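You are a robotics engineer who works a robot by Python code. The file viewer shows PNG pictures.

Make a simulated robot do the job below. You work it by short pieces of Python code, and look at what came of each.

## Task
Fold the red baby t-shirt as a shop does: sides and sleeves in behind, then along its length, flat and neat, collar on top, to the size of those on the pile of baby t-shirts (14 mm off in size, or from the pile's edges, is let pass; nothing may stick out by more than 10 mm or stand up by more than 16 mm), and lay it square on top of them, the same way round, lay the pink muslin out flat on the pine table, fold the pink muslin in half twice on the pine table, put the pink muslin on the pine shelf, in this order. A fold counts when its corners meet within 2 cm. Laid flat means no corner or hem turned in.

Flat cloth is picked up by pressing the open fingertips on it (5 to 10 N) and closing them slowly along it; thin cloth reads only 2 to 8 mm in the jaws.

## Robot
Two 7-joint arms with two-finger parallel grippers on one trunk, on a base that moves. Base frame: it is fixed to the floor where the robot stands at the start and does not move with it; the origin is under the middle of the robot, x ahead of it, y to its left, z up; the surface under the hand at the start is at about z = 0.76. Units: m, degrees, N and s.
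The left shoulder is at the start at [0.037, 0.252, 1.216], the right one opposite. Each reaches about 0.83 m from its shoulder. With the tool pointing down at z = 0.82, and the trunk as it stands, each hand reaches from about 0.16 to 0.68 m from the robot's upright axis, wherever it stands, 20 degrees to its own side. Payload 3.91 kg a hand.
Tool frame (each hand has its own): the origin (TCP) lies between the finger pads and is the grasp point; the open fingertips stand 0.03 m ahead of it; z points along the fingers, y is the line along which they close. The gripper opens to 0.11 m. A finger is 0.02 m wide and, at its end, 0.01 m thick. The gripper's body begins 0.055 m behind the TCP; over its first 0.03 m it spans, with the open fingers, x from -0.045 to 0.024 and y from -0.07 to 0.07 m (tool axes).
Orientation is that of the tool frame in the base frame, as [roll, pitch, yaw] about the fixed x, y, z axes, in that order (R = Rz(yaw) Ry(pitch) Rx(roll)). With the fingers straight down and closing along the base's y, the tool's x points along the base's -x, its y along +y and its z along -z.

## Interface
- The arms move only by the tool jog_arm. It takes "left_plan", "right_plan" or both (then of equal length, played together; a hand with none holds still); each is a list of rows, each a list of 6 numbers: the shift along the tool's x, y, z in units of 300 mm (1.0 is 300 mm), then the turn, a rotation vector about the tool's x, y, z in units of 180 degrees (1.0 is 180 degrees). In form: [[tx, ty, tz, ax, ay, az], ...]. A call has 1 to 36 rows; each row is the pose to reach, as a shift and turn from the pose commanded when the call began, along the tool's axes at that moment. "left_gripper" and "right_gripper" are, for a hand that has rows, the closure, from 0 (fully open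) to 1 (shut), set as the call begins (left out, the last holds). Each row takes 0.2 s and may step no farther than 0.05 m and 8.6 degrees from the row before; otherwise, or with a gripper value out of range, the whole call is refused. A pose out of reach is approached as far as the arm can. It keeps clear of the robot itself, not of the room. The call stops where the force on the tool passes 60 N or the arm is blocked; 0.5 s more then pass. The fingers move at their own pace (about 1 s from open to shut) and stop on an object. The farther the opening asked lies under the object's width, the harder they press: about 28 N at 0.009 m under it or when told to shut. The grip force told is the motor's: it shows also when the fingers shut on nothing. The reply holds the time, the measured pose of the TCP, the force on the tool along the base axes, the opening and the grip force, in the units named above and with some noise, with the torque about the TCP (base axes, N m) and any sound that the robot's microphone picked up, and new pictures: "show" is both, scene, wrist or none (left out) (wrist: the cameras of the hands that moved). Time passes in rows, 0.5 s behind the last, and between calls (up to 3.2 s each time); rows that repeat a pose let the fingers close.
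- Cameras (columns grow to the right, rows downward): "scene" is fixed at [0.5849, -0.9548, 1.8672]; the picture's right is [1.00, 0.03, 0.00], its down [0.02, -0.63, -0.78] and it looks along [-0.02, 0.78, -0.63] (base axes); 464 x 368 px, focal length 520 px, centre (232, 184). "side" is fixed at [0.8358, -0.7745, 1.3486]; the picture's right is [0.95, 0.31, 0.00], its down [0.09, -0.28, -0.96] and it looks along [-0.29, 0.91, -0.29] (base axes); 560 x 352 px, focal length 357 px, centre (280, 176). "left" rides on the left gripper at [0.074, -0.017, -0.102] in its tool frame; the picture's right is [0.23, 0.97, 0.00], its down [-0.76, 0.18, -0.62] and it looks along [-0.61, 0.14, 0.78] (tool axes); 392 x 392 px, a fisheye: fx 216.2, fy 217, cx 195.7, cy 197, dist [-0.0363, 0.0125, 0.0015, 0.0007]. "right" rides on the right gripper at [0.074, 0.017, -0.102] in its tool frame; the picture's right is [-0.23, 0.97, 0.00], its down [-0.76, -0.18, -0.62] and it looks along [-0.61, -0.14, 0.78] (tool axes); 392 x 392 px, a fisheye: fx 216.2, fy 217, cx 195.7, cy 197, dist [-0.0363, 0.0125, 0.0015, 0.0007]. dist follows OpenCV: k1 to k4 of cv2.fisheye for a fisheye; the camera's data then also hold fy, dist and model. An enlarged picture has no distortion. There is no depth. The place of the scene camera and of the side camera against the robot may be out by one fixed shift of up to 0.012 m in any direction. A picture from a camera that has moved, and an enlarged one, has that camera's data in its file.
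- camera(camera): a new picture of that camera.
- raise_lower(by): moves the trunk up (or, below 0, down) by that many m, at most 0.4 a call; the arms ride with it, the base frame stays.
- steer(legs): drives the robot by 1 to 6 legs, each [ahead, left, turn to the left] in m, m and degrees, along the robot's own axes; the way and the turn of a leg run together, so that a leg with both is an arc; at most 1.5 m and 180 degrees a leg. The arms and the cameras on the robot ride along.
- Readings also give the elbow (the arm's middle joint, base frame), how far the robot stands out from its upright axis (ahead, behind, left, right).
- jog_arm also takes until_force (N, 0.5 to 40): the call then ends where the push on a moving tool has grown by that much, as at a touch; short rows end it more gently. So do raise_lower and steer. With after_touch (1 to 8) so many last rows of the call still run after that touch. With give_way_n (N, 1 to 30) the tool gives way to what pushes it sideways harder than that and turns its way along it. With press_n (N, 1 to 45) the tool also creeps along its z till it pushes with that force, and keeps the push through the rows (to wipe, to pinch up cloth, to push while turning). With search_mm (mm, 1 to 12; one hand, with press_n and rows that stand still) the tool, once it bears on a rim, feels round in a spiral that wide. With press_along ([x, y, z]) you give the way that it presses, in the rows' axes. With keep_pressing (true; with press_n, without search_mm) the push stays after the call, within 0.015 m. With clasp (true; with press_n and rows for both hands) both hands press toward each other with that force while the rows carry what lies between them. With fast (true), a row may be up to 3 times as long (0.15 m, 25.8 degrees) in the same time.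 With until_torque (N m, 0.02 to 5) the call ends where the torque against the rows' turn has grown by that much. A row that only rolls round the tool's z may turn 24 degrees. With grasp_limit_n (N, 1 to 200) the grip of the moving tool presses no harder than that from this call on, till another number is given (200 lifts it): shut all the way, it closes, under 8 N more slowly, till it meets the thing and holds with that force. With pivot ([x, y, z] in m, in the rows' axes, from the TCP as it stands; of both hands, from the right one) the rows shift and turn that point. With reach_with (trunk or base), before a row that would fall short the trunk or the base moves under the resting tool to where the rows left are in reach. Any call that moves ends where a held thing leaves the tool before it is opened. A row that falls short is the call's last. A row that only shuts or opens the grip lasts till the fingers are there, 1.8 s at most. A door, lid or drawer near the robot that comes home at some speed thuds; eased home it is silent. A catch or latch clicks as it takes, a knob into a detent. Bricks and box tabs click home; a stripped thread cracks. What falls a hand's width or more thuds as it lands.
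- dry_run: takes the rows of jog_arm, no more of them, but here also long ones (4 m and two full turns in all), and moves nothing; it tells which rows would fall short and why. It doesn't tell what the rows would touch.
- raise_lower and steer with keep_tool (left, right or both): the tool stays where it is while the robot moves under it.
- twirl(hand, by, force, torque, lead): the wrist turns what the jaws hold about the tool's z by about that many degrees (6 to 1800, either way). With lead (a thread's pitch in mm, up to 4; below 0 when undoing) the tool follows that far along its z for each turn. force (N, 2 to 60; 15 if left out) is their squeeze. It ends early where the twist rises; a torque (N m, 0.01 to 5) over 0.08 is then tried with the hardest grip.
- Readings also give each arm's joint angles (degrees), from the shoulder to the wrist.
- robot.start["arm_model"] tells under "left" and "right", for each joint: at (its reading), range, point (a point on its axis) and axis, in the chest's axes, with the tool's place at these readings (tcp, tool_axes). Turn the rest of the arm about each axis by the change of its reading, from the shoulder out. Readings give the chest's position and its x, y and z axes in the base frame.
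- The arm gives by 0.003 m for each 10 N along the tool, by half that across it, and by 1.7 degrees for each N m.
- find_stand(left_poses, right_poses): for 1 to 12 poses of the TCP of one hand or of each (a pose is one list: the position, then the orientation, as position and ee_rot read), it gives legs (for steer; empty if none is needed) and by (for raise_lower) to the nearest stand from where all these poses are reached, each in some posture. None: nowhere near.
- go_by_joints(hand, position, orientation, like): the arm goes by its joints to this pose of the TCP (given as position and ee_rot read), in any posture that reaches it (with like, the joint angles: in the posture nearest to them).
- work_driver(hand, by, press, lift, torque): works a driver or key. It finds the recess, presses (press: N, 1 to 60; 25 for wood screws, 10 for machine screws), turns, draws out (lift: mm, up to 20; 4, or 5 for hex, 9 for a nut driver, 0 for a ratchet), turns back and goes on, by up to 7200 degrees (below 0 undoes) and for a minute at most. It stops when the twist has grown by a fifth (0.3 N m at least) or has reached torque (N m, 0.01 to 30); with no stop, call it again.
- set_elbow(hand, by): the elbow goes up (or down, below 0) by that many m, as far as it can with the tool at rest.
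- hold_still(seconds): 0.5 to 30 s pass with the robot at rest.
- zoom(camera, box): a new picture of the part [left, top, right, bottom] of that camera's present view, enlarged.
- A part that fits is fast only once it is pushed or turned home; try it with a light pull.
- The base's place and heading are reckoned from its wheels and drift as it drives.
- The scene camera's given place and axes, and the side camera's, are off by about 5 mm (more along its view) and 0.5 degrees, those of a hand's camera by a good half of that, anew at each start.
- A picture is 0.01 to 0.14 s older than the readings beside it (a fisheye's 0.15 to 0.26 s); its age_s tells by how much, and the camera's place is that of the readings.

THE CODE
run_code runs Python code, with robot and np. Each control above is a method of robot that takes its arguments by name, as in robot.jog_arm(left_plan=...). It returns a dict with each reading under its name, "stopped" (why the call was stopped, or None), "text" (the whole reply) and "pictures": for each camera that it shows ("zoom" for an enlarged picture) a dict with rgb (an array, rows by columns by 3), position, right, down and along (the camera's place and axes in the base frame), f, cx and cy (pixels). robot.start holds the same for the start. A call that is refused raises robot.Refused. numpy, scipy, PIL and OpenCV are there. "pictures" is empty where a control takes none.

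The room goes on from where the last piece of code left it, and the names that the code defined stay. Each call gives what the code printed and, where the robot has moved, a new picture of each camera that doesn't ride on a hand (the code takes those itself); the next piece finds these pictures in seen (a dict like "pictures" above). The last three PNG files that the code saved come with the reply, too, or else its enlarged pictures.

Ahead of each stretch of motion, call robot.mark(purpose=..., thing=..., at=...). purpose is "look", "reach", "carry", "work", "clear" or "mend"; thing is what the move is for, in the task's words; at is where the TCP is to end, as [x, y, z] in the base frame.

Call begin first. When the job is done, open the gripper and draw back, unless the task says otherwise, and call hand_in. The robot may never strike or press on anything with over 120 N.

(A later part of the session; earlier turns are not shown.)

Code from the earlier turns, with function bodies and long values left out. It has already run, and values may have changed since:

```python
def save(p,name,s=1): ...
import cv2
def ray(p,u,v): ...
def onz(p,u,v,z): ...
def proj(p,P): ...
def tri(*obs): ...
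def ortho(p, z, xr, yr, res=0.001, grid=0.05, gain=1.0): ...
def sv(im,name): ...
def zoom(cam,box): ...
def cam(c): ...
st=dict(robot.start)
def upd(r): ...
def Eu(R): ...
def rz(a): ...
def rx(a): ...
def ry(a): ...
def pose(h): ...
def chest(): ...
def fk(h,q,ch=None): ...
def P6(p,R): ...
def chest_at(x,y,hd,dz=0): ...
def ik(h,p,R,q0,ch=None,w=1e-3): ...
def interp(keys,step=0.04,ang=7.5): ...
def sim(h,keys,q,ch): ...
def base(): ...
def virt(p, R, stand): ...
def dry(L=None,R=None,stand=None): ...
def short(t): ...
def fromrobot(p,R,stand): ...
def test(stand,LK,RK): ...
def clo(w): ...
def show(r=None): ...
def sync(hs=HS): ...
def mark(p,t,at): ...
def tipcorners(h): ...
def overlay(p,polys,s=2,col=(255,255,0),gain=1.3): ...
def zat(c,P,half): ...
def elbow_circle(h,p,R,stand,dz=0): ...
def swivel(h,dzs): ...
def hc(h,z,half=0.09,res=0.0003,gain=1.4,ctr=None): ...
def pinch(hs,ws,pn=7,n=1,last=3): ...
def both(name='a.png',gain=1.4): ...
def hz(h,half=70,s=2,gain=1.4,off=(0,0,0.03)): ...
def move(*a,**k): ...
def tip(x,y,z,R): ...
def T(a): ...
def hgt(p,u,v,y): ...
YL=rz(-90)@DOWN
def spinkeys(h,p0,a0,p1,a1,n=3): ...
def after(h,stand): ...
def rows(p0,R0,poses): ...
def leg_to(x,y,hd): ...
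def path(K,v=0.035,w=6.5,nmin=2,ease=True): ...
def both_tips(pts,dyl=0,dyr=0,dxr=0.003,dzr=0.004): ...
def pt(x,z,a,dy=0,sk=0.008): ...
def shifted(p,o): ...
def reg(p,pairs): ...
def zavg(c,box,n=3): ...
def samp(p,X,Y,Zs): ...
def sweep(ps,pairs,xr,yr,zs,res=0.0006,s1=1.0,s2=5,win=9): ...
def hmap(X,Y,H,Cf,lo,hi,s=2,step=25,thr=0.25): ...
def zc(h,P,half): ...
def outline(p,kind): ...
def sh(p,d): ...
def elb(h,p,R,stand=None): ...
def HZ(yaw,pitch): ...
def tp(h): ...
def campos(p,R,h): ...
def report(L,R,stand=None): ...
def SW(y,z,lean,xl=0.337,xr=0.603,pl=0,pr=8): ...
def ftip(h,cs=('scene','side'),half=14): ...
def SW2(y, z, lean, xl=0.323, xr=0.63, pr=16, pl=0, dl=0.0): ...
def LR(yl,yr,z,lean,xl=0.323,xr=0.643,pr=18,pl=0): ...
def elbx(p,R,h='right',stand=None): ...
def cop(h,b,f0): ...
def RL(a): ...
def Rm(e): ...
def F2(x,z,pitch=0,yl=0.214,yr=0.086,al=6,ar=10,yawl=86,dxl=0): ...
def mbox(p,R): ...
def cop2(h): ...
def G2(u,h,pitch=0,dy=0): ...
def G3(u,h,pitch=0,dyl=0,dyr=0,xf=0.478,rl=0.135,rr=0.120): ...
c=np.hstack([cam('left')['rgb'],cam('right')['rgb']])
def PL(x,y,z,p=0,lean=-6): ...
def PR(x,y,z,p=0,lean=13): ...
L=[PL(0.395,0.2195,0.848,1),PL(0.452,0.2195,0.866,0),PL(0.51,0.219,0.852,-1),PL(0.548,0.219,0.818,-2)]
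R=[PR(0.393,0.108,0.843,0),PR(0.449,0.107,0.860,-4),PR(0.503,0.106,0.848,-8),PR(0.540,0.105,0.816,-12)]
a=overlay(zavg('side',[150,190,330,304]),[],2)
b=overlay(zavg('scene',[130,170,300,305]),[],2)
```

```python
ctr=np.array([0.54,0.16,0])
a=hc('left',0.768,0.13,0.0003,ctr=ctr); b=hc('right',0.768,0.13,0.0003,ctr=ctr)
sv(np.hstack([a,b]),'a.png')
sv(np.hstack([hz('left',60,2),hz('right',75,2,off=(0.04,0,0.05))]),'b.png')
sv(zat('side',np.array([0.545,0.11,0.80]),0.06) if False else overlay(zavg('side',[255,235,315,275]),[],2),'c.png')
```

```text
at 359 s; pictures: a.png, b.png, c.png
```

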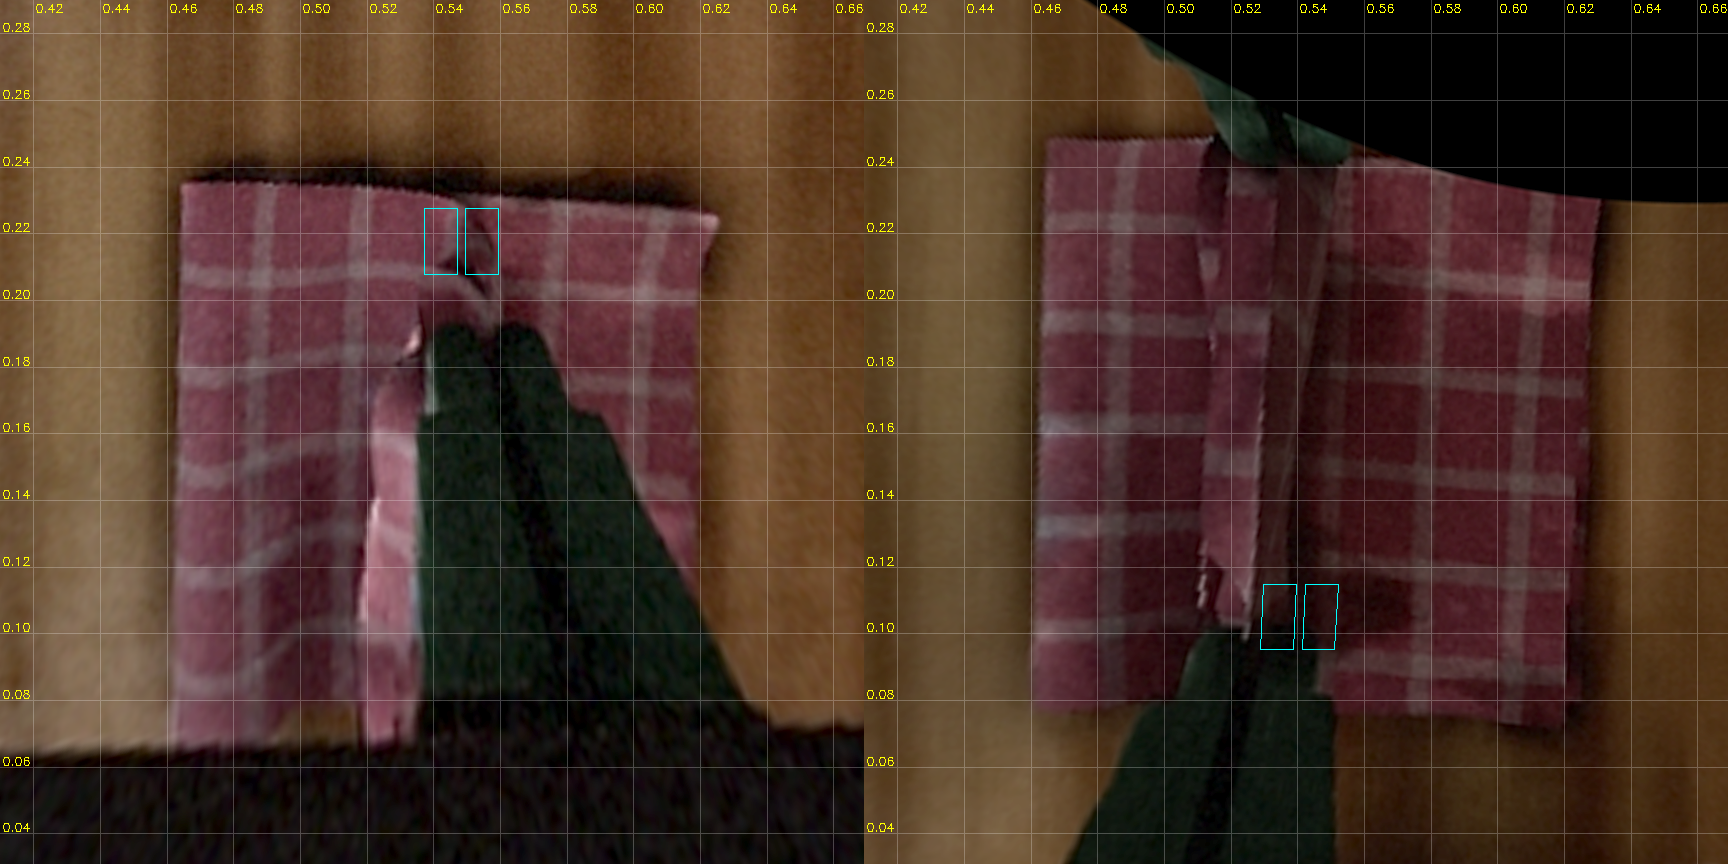

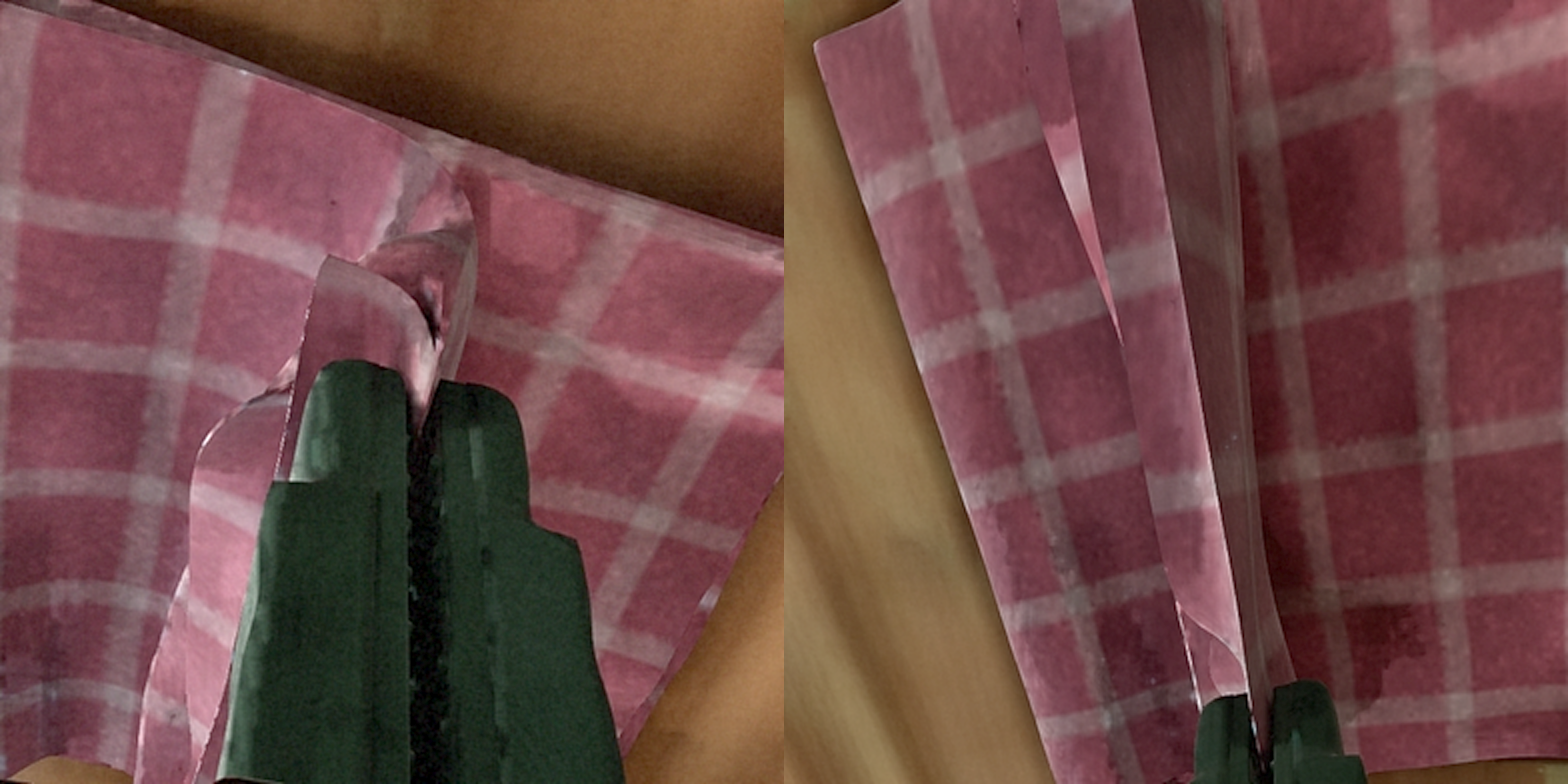

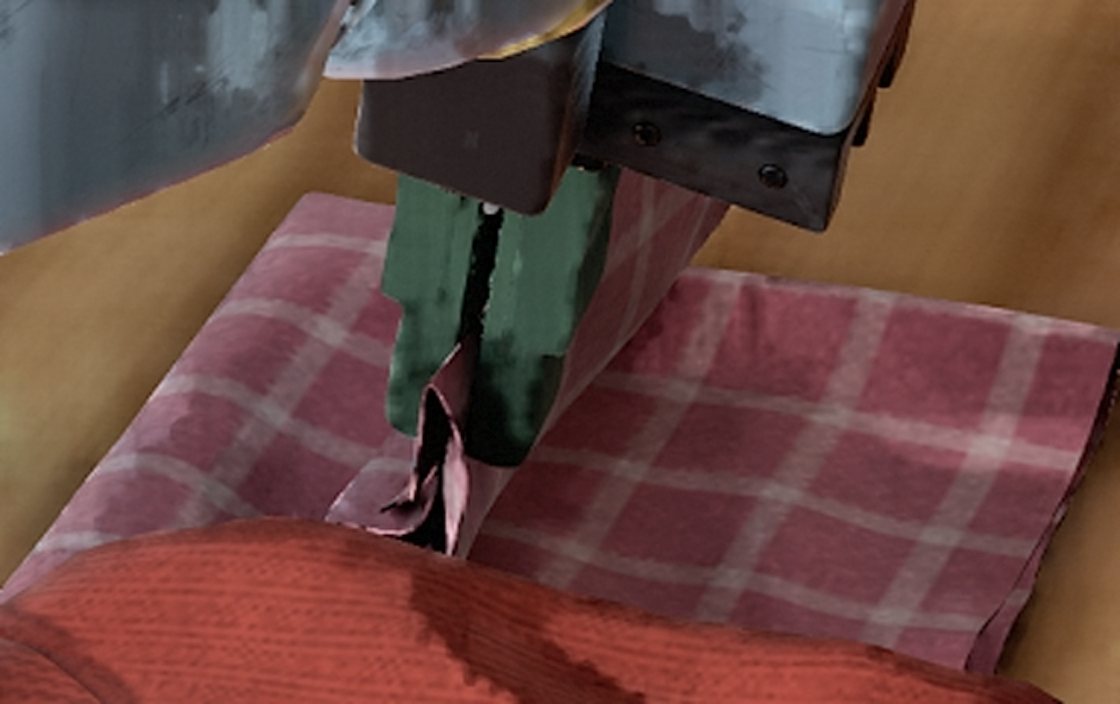

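```python
L=[PL(0.570,0.216,0.803,-1),PL(0.583,0.214,0.785,-1)]
R=[PR(0.560,0.101,0.802,-14),PR(0.572,0.099,0.784,-15)]
report(L,R)
mark('work','pink muslin',L[-1][0])
r=move(L=L,R=R,v=0.012)
a=hc('left',0.772,0.13,0.0003,ctr=ctr); b=hc('right',0.772,0.13,0.0003,ctr=ctr)
sv(np.hstack([a,b]),'a.png')
sv(np.hstack([hz('left',60,2),hz('right',75,2,off=(0.04,0,0.05))]),'b.png')
```

```text
tips 0.115 cams 0.173 wrists 0.192 L (0.6, 0.351) R 0.486 camL [0.56 0.31 0.93] camR [0.61 0.15 0.95] wR [0.61 0.05 1.01]
tips 0.116 cams 0.173 wrists 0.192 L (0.616, 0.326) R 0.503 camL [0.57 0.31 0.91] camR [0.63 0.15 0.93] wR [0.63 0.05 0.99]
every row is in reach
left [0.5828, 0.2167, 0.8147] [-178.7, 6.2, 90.2] F [-0.4, -2.6, 0.6] w 0.0024 g 5.9 elb [0.29, 0.3169, 1.031] q [96.2, -6.8, -74.1, 43.8, -110.7, 86.5, 109.9]
right [0.5797, 0.0934, 0.8116] [-164.6, -12.4, 86.9] F [-0.2, 2.2, 0.3] w 0.0028 g 27.5 elb [0.544, -0.2411, 1.0422] q [96.6, 36.8, -85.4, 87.4, -88.0, 72.4, -13.3]
t 360.6 base [0.0498, -0.0178, 28.7] chest [0.0892, 0.0003, 1.1466] out [0.65, 0.29, 0.31, 0.5] stopped None
left joints allow a turn about the tool's z of: [280.0, -60.0]
right joints allow a turn about the tool's z of: [180.0, -150.0]
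stops so far: 1
at 361 s; pictures: scene, side, a.png, b.png
```

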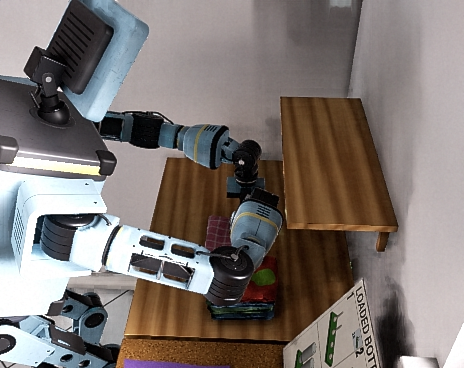

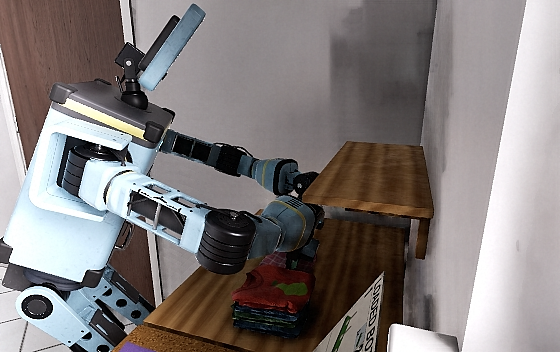

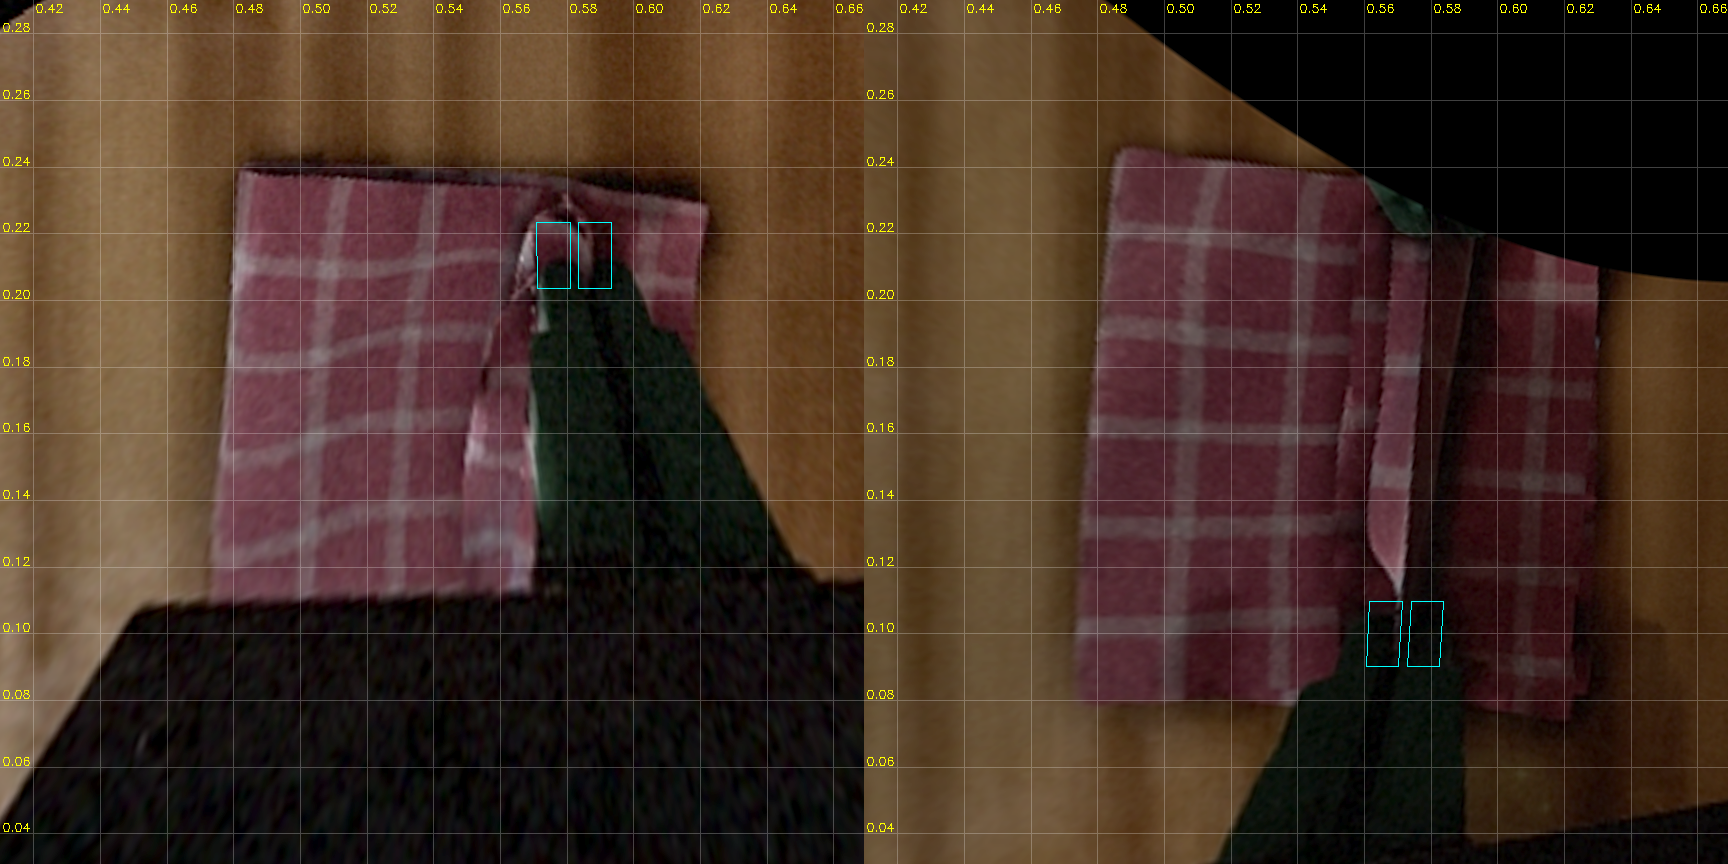

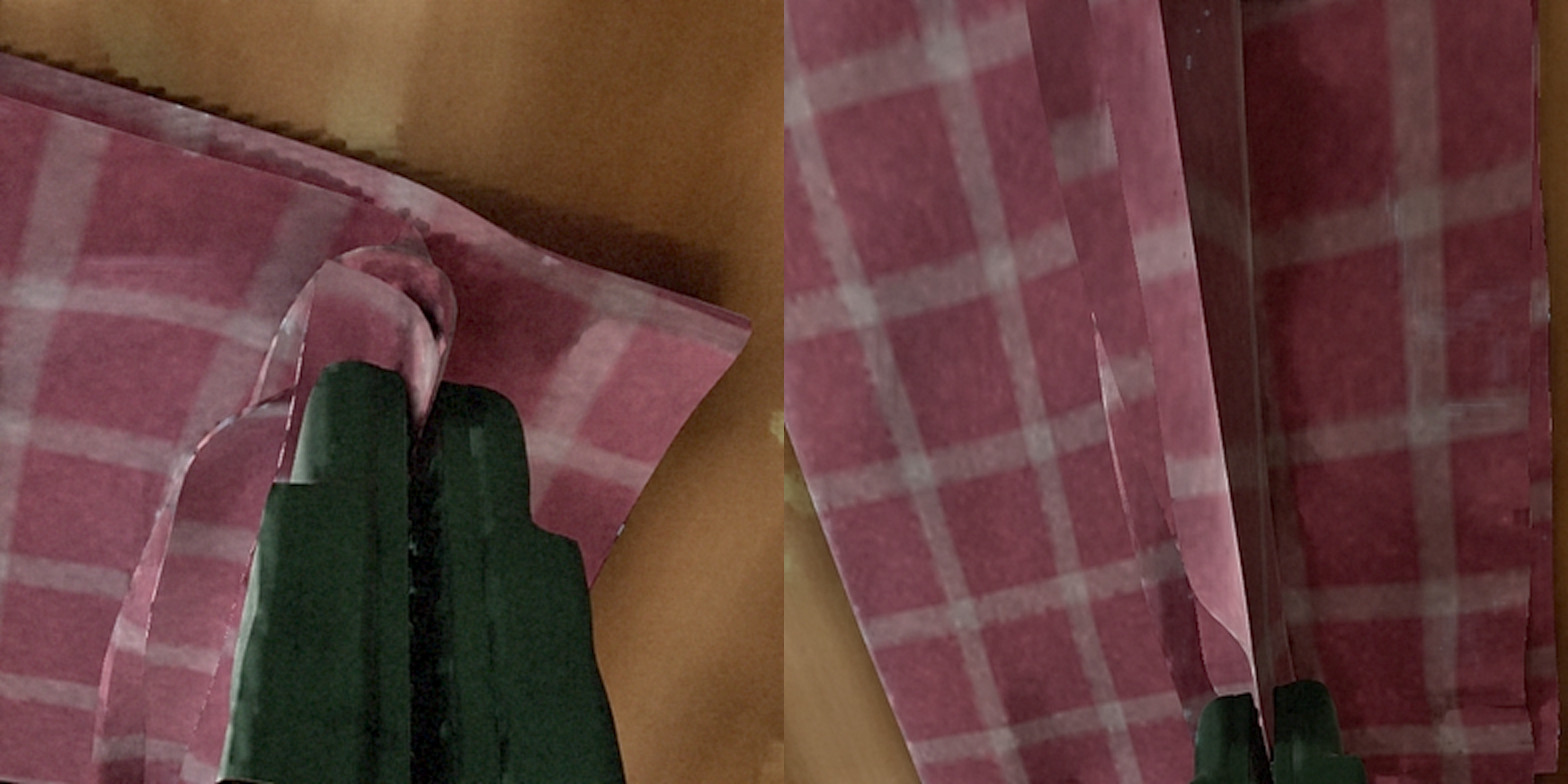

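```python
L=[PL(0.570,0.215,0.803,-1),PL(0.538,0.216,0.815,-1)]
R=[PR(0.561,0.100,0.801,-14),PR(0.531,0.101,0.812,-13)]
mark('mend','pink muslin',L[-1][0])
r=move(L=L,R=R,v=0.012,quiet=True)
a=hc('left',0.772,0.13,0.0003,ctr=ctr); b=hc('right',0.772,0.13,0.0003,ctr=ctr)
sv(np.hstack([a,b]),'a.png')
sv(overlay(zavg('side',[245,230,320,280]),[],2),'c.png'); print(tp('left'),tp('right'),st['left_gripper_width'],st['right_gripper_width'])
```

```text
[0.53853425 0.21596372 0.81496802] [0.53137079 0.10105698 0.81187985] 0.0024 0.0028
at 362 s; pictures: scene, side, a.png, c.png
```

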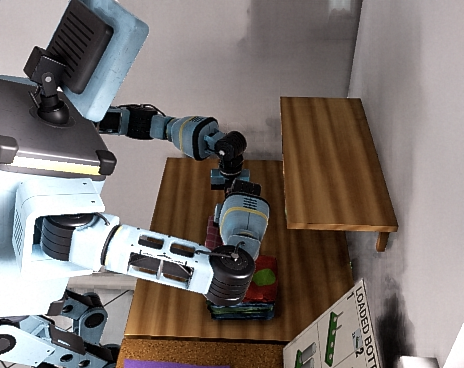

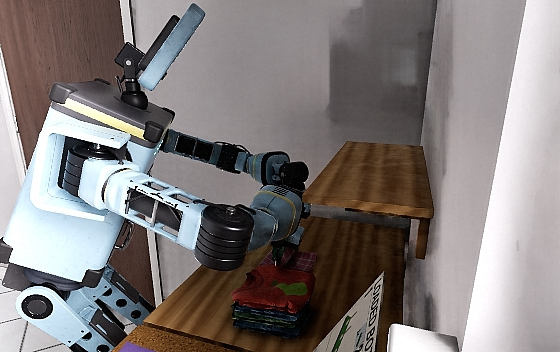

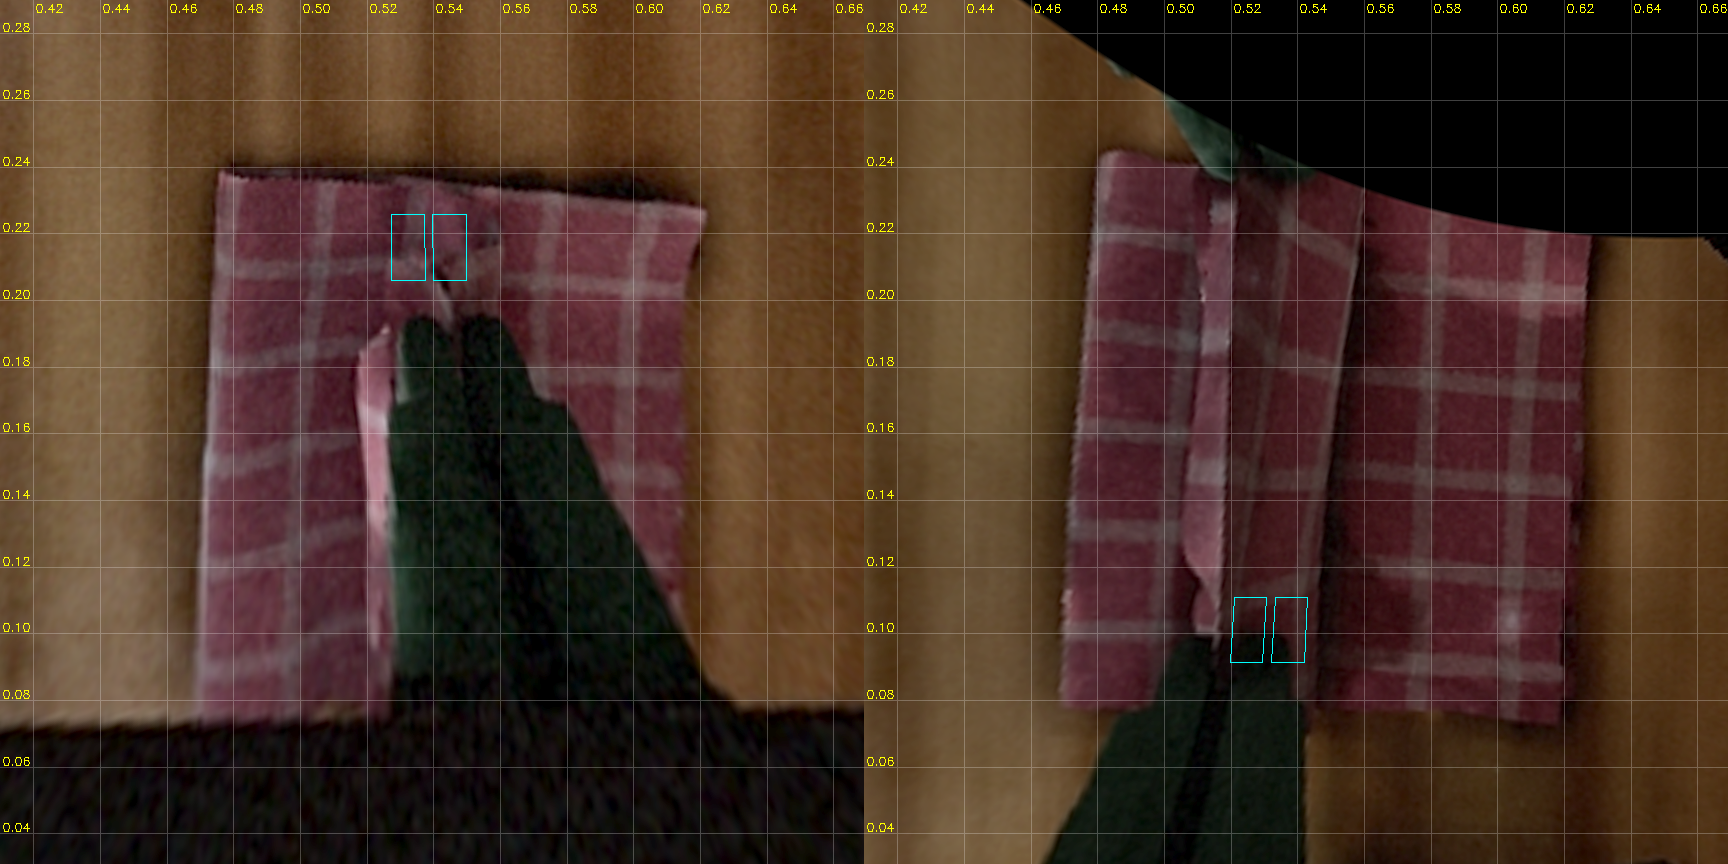

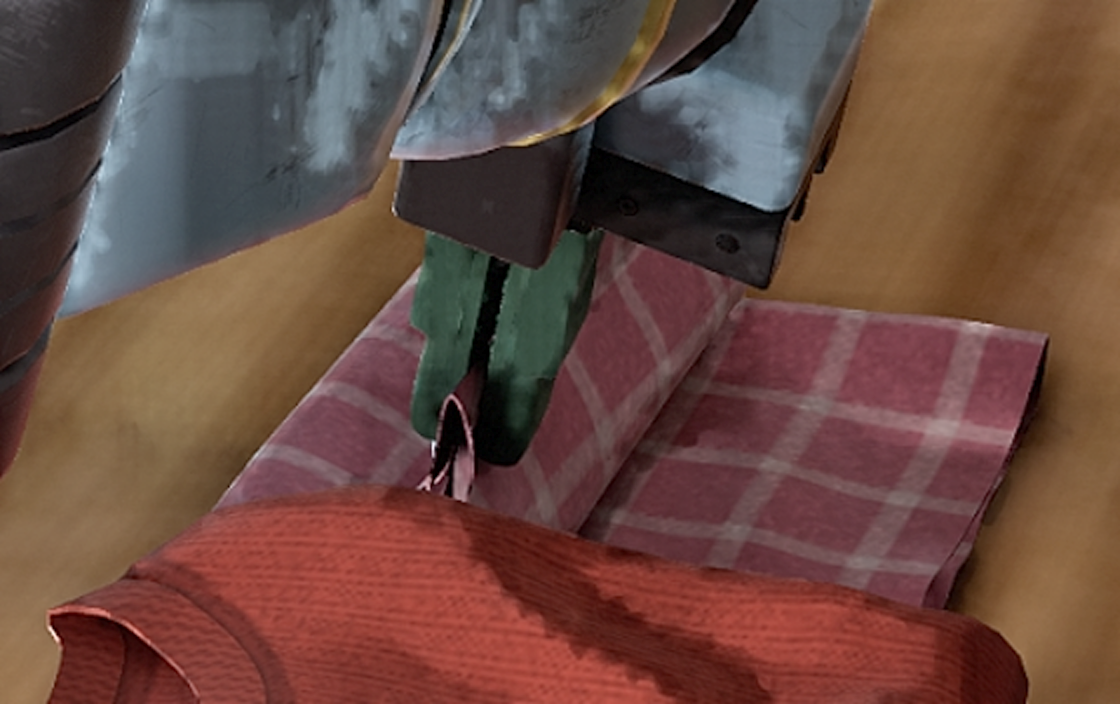

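```python
L=[PL(0.505,0.218,0.848,-1),PL(0.462,0.219,0.858,0)]
R=[PR(0.500,0.103,0.845,-11),PR(0.458,0.104,0.854,-9)]
mark('mend','pink muslin',L[-1][0])
r=move(L=L,R=R,v=0.016,quiet=True)
a=hc('left',0.772,0.13,0.0003,ctr=ctr); b=hc('right',0.772,0.13,0.0003,ctr=ctr)
sv(np.hstack([a,b]),'a.png')
sv(overlay(zavg('side',[225,215,320,280]),[],2),'c.png'); print(tp('left'),tp('right'),st['left_gripper_width'],st['right_gripper_width'])
```

```text
[0.46185792 0.21961218 0.85766991] [0.45751069 0.1041401  0.85421372] 0.0024 0.0028
at 365 s; pictures: scene, side, a.png, c.png
```

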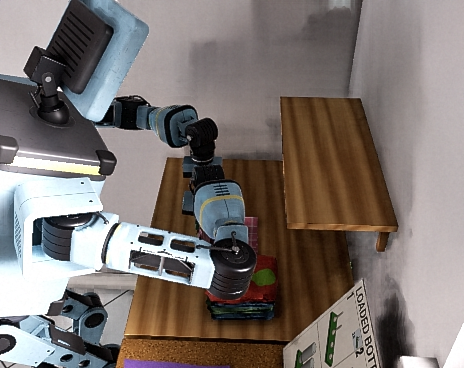

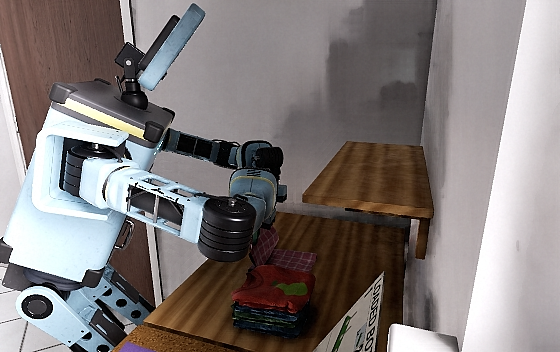

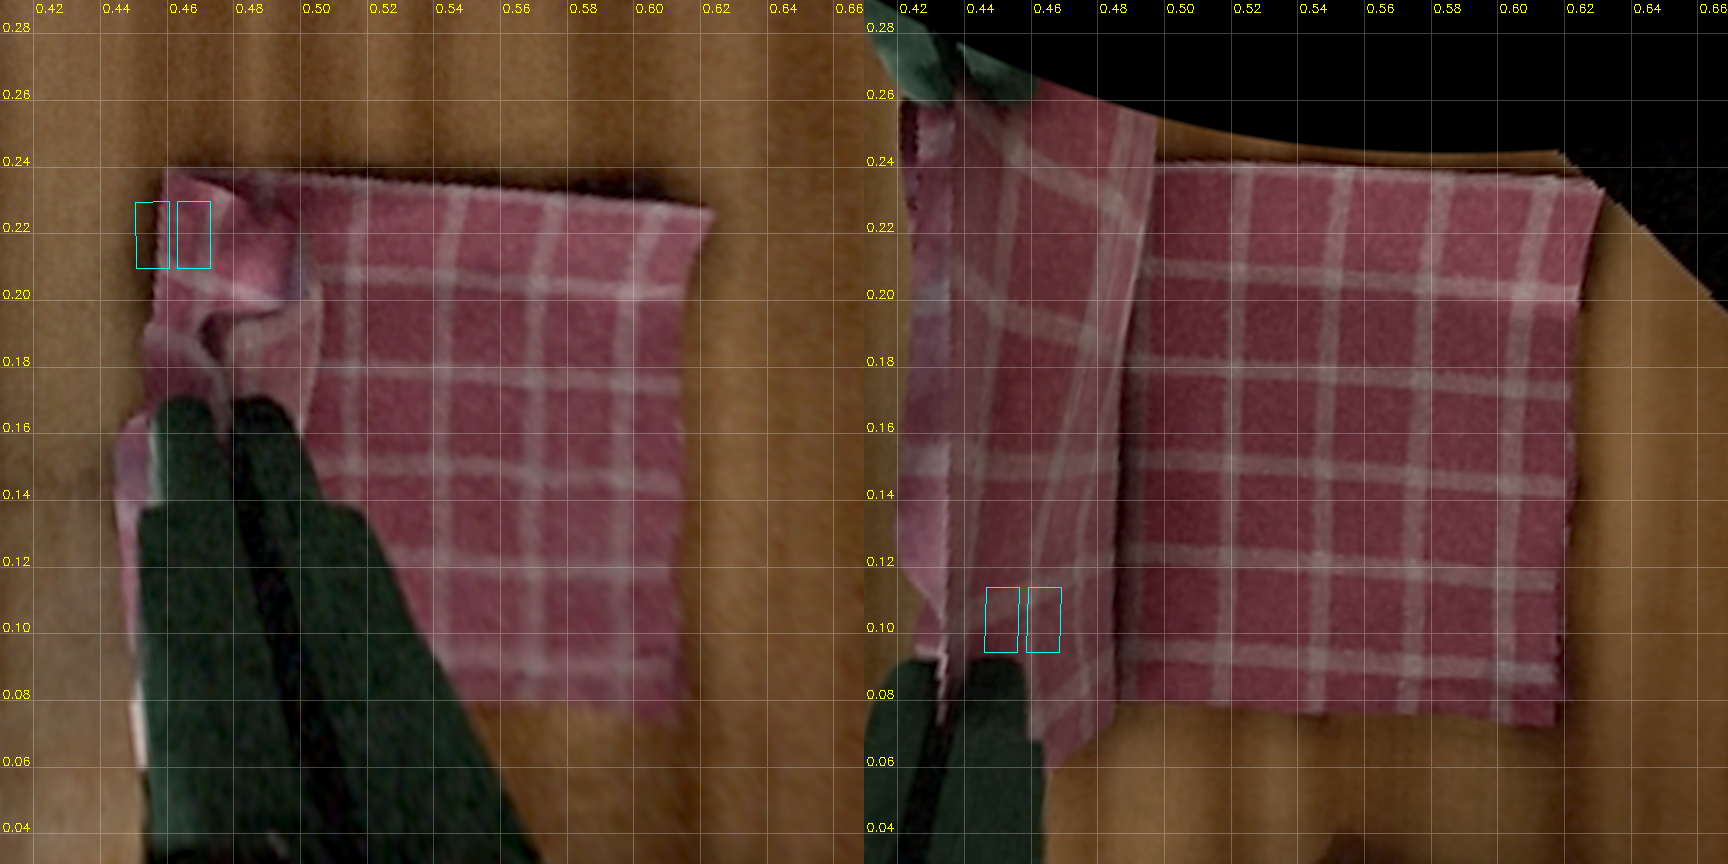

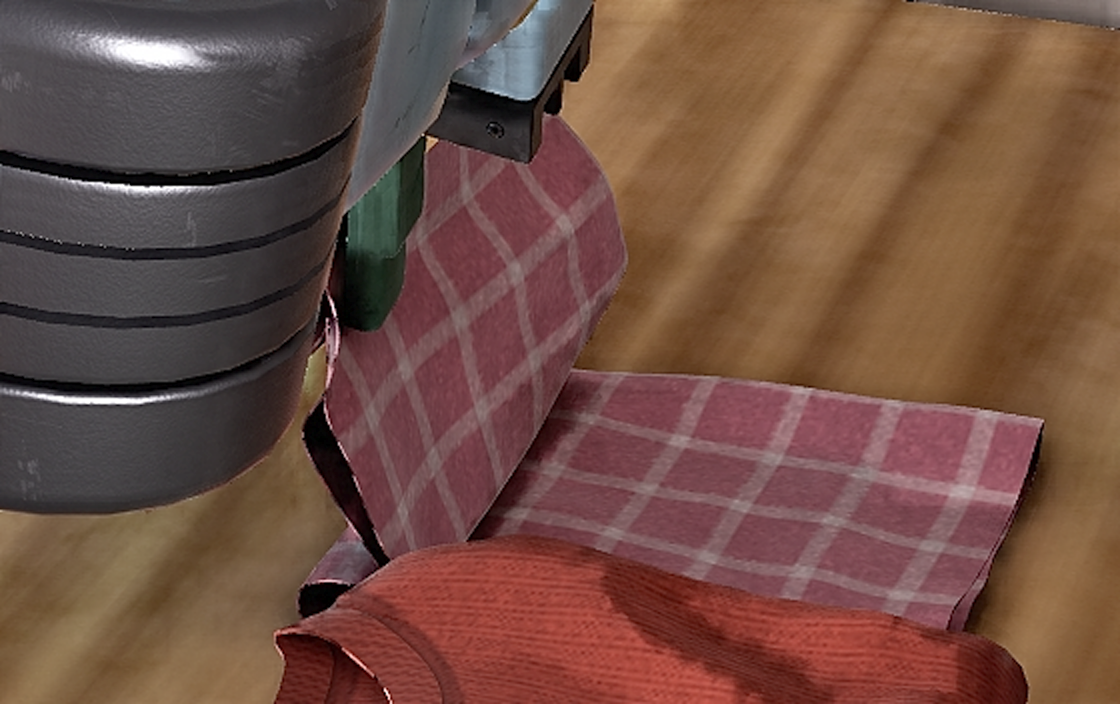

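```python
L=[PL(0.505,0.217,0.842,-1),PL(0.545,0.215,0.808,-2)]
R=[PR(0.500,0.102,0.840,-12),PR(0.541,0.100,0.807,-15)]
mark('work','pink muslin',L[-1][0])
r=move(L=L,R=R,v=0.016,quiet=True)
a=hc('left',0.772,0.13,0.0003,ctr=ctr); b=hc('right',0.772,0.13,0.0003,ctr=ctr)
sv(np.hstack([a,b]),'a.png')
sv(overlay(zavg('side',[245,230,320,280]),[],2),'c.png'); print(tp('left'),tp('right'),st['left_gripper_width'],st['right_gripper_width'])
```

```text
[0.54521548 0.21496398 0.80807748] [0.5406525  0.10009399 0.80734444] 0.0024 0.0028
at 367 s; pictures: scene, side, a.png, c.png
```

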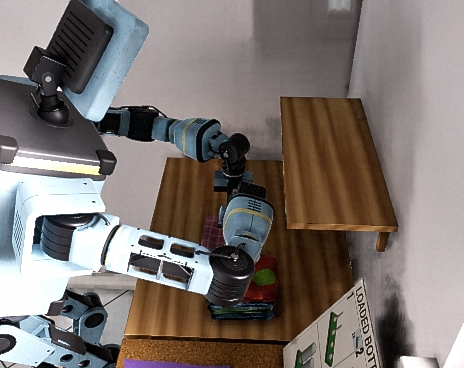

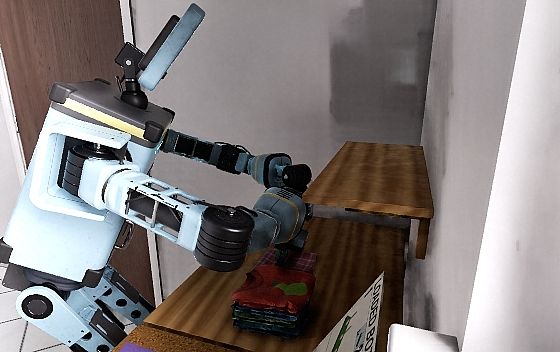

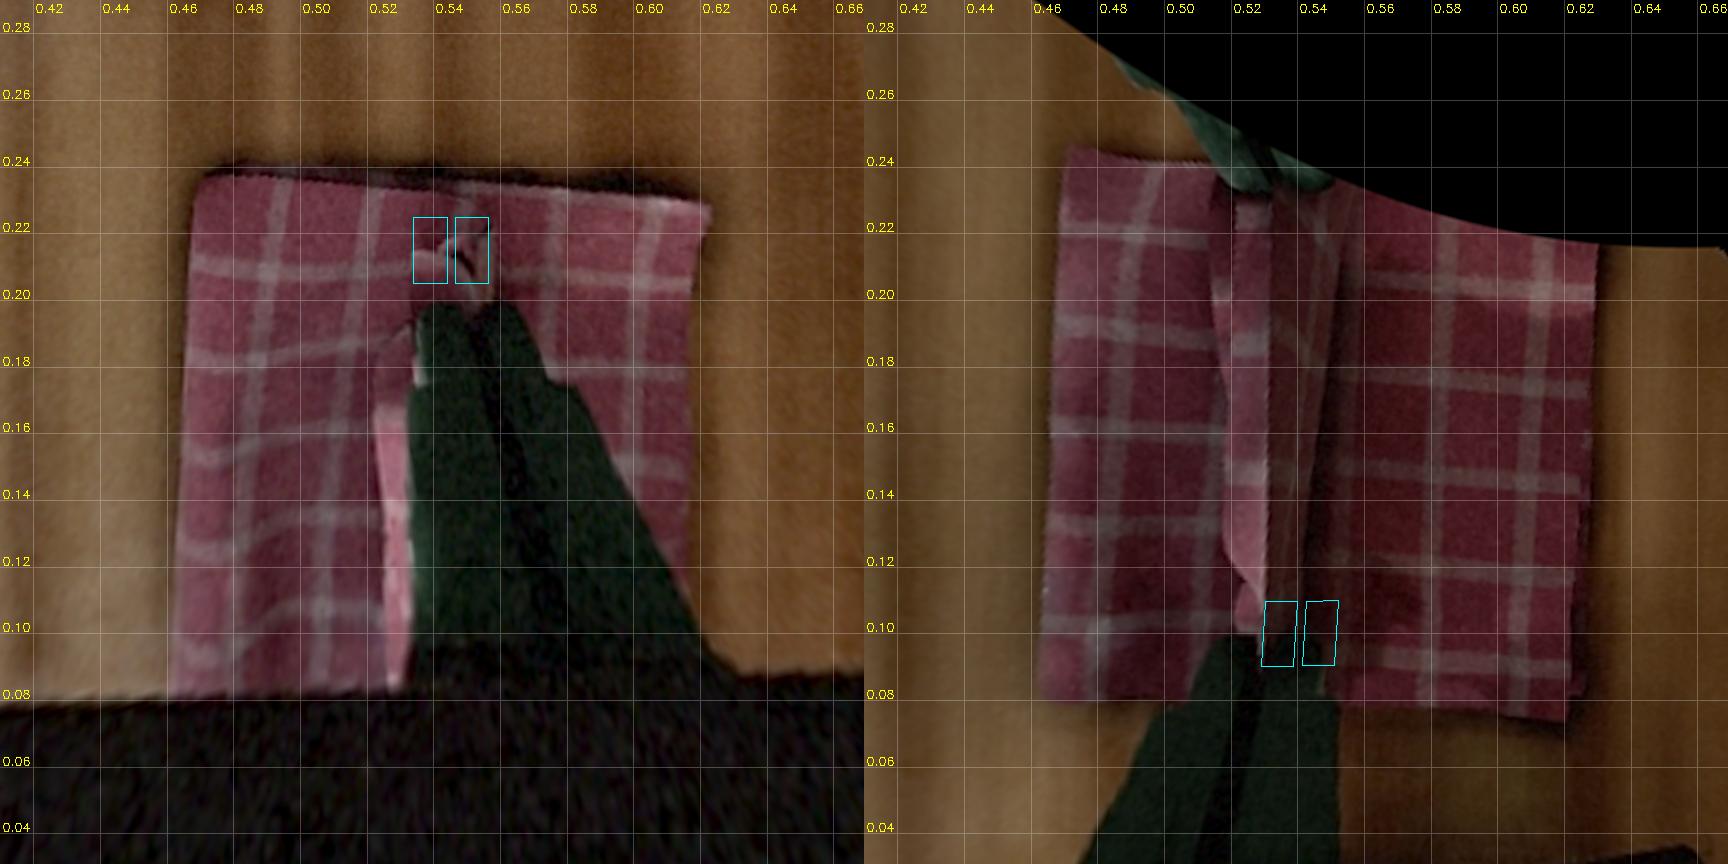

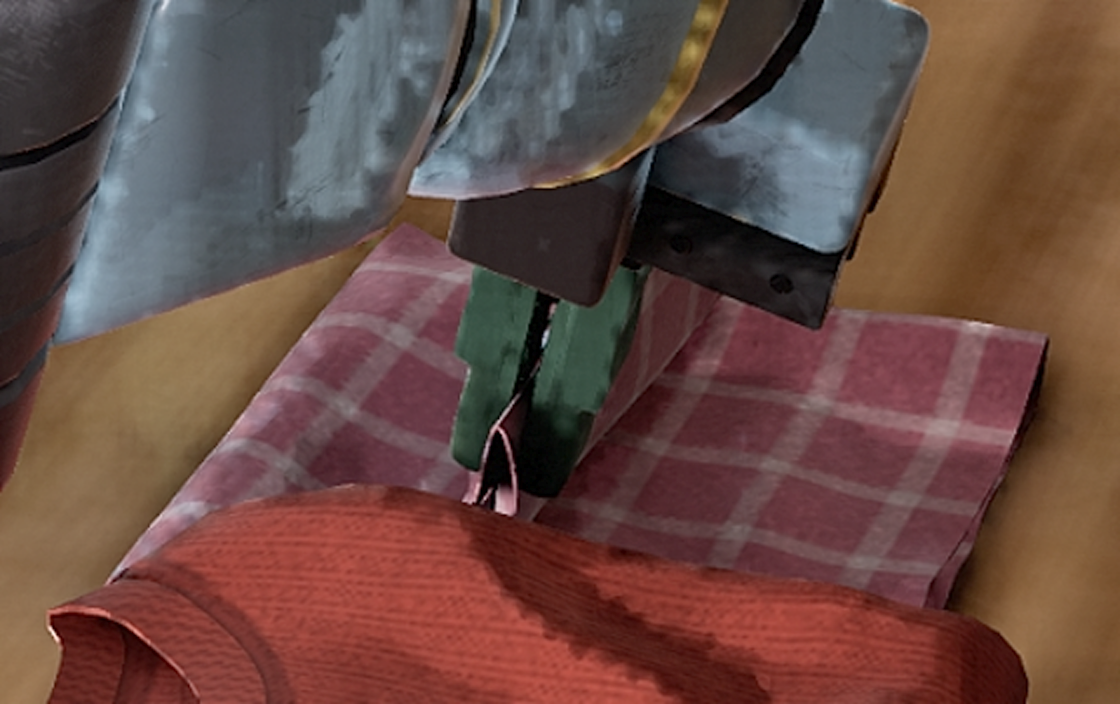

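```python
L=[PL(0.561,0.2145,0.788,-3)]
R=[PR(0.561,0.099,0.786,-15)]
mark('work','pink muslin',L[-1][0])
r=move(L=L,R=R,v=0.012,quiet=True)
a0=hc('right',0.772,0.13,0.0003,ctr=ctr)
L=[PL(0.566,0.2145,0.800,-3)]
R=[PR(0.566,0.099,0.802,-12)]
mark('clear','pink muslin',L[-1][0])
r=move(L=L,R=R,v=0.005,gl=0.085,gr=0.085,hold=1,quiet=True)
a=hc('left',0.772,0.13,0.0003,ctr=ctr); b=hc('right',0.772,0.13,0.0003,ctr=ctr)
sv(np.hstack([a,b]),'a.png'); sv(a0,'b.png')
sv(overlay(zavg('side',[245,230,320,280]),[],2),'c.png'); print(tp('left'),tp('right'),st['left_gripper_width'],st['right_gripper_width'])
```

```text
[0.56624638 0.21586225 0.79959573] [0.56645452 0.09827729 0.80140547] 0.0847 0.0854
at 370 s; pictures: scene, side, a.png, b.png, c.png
```

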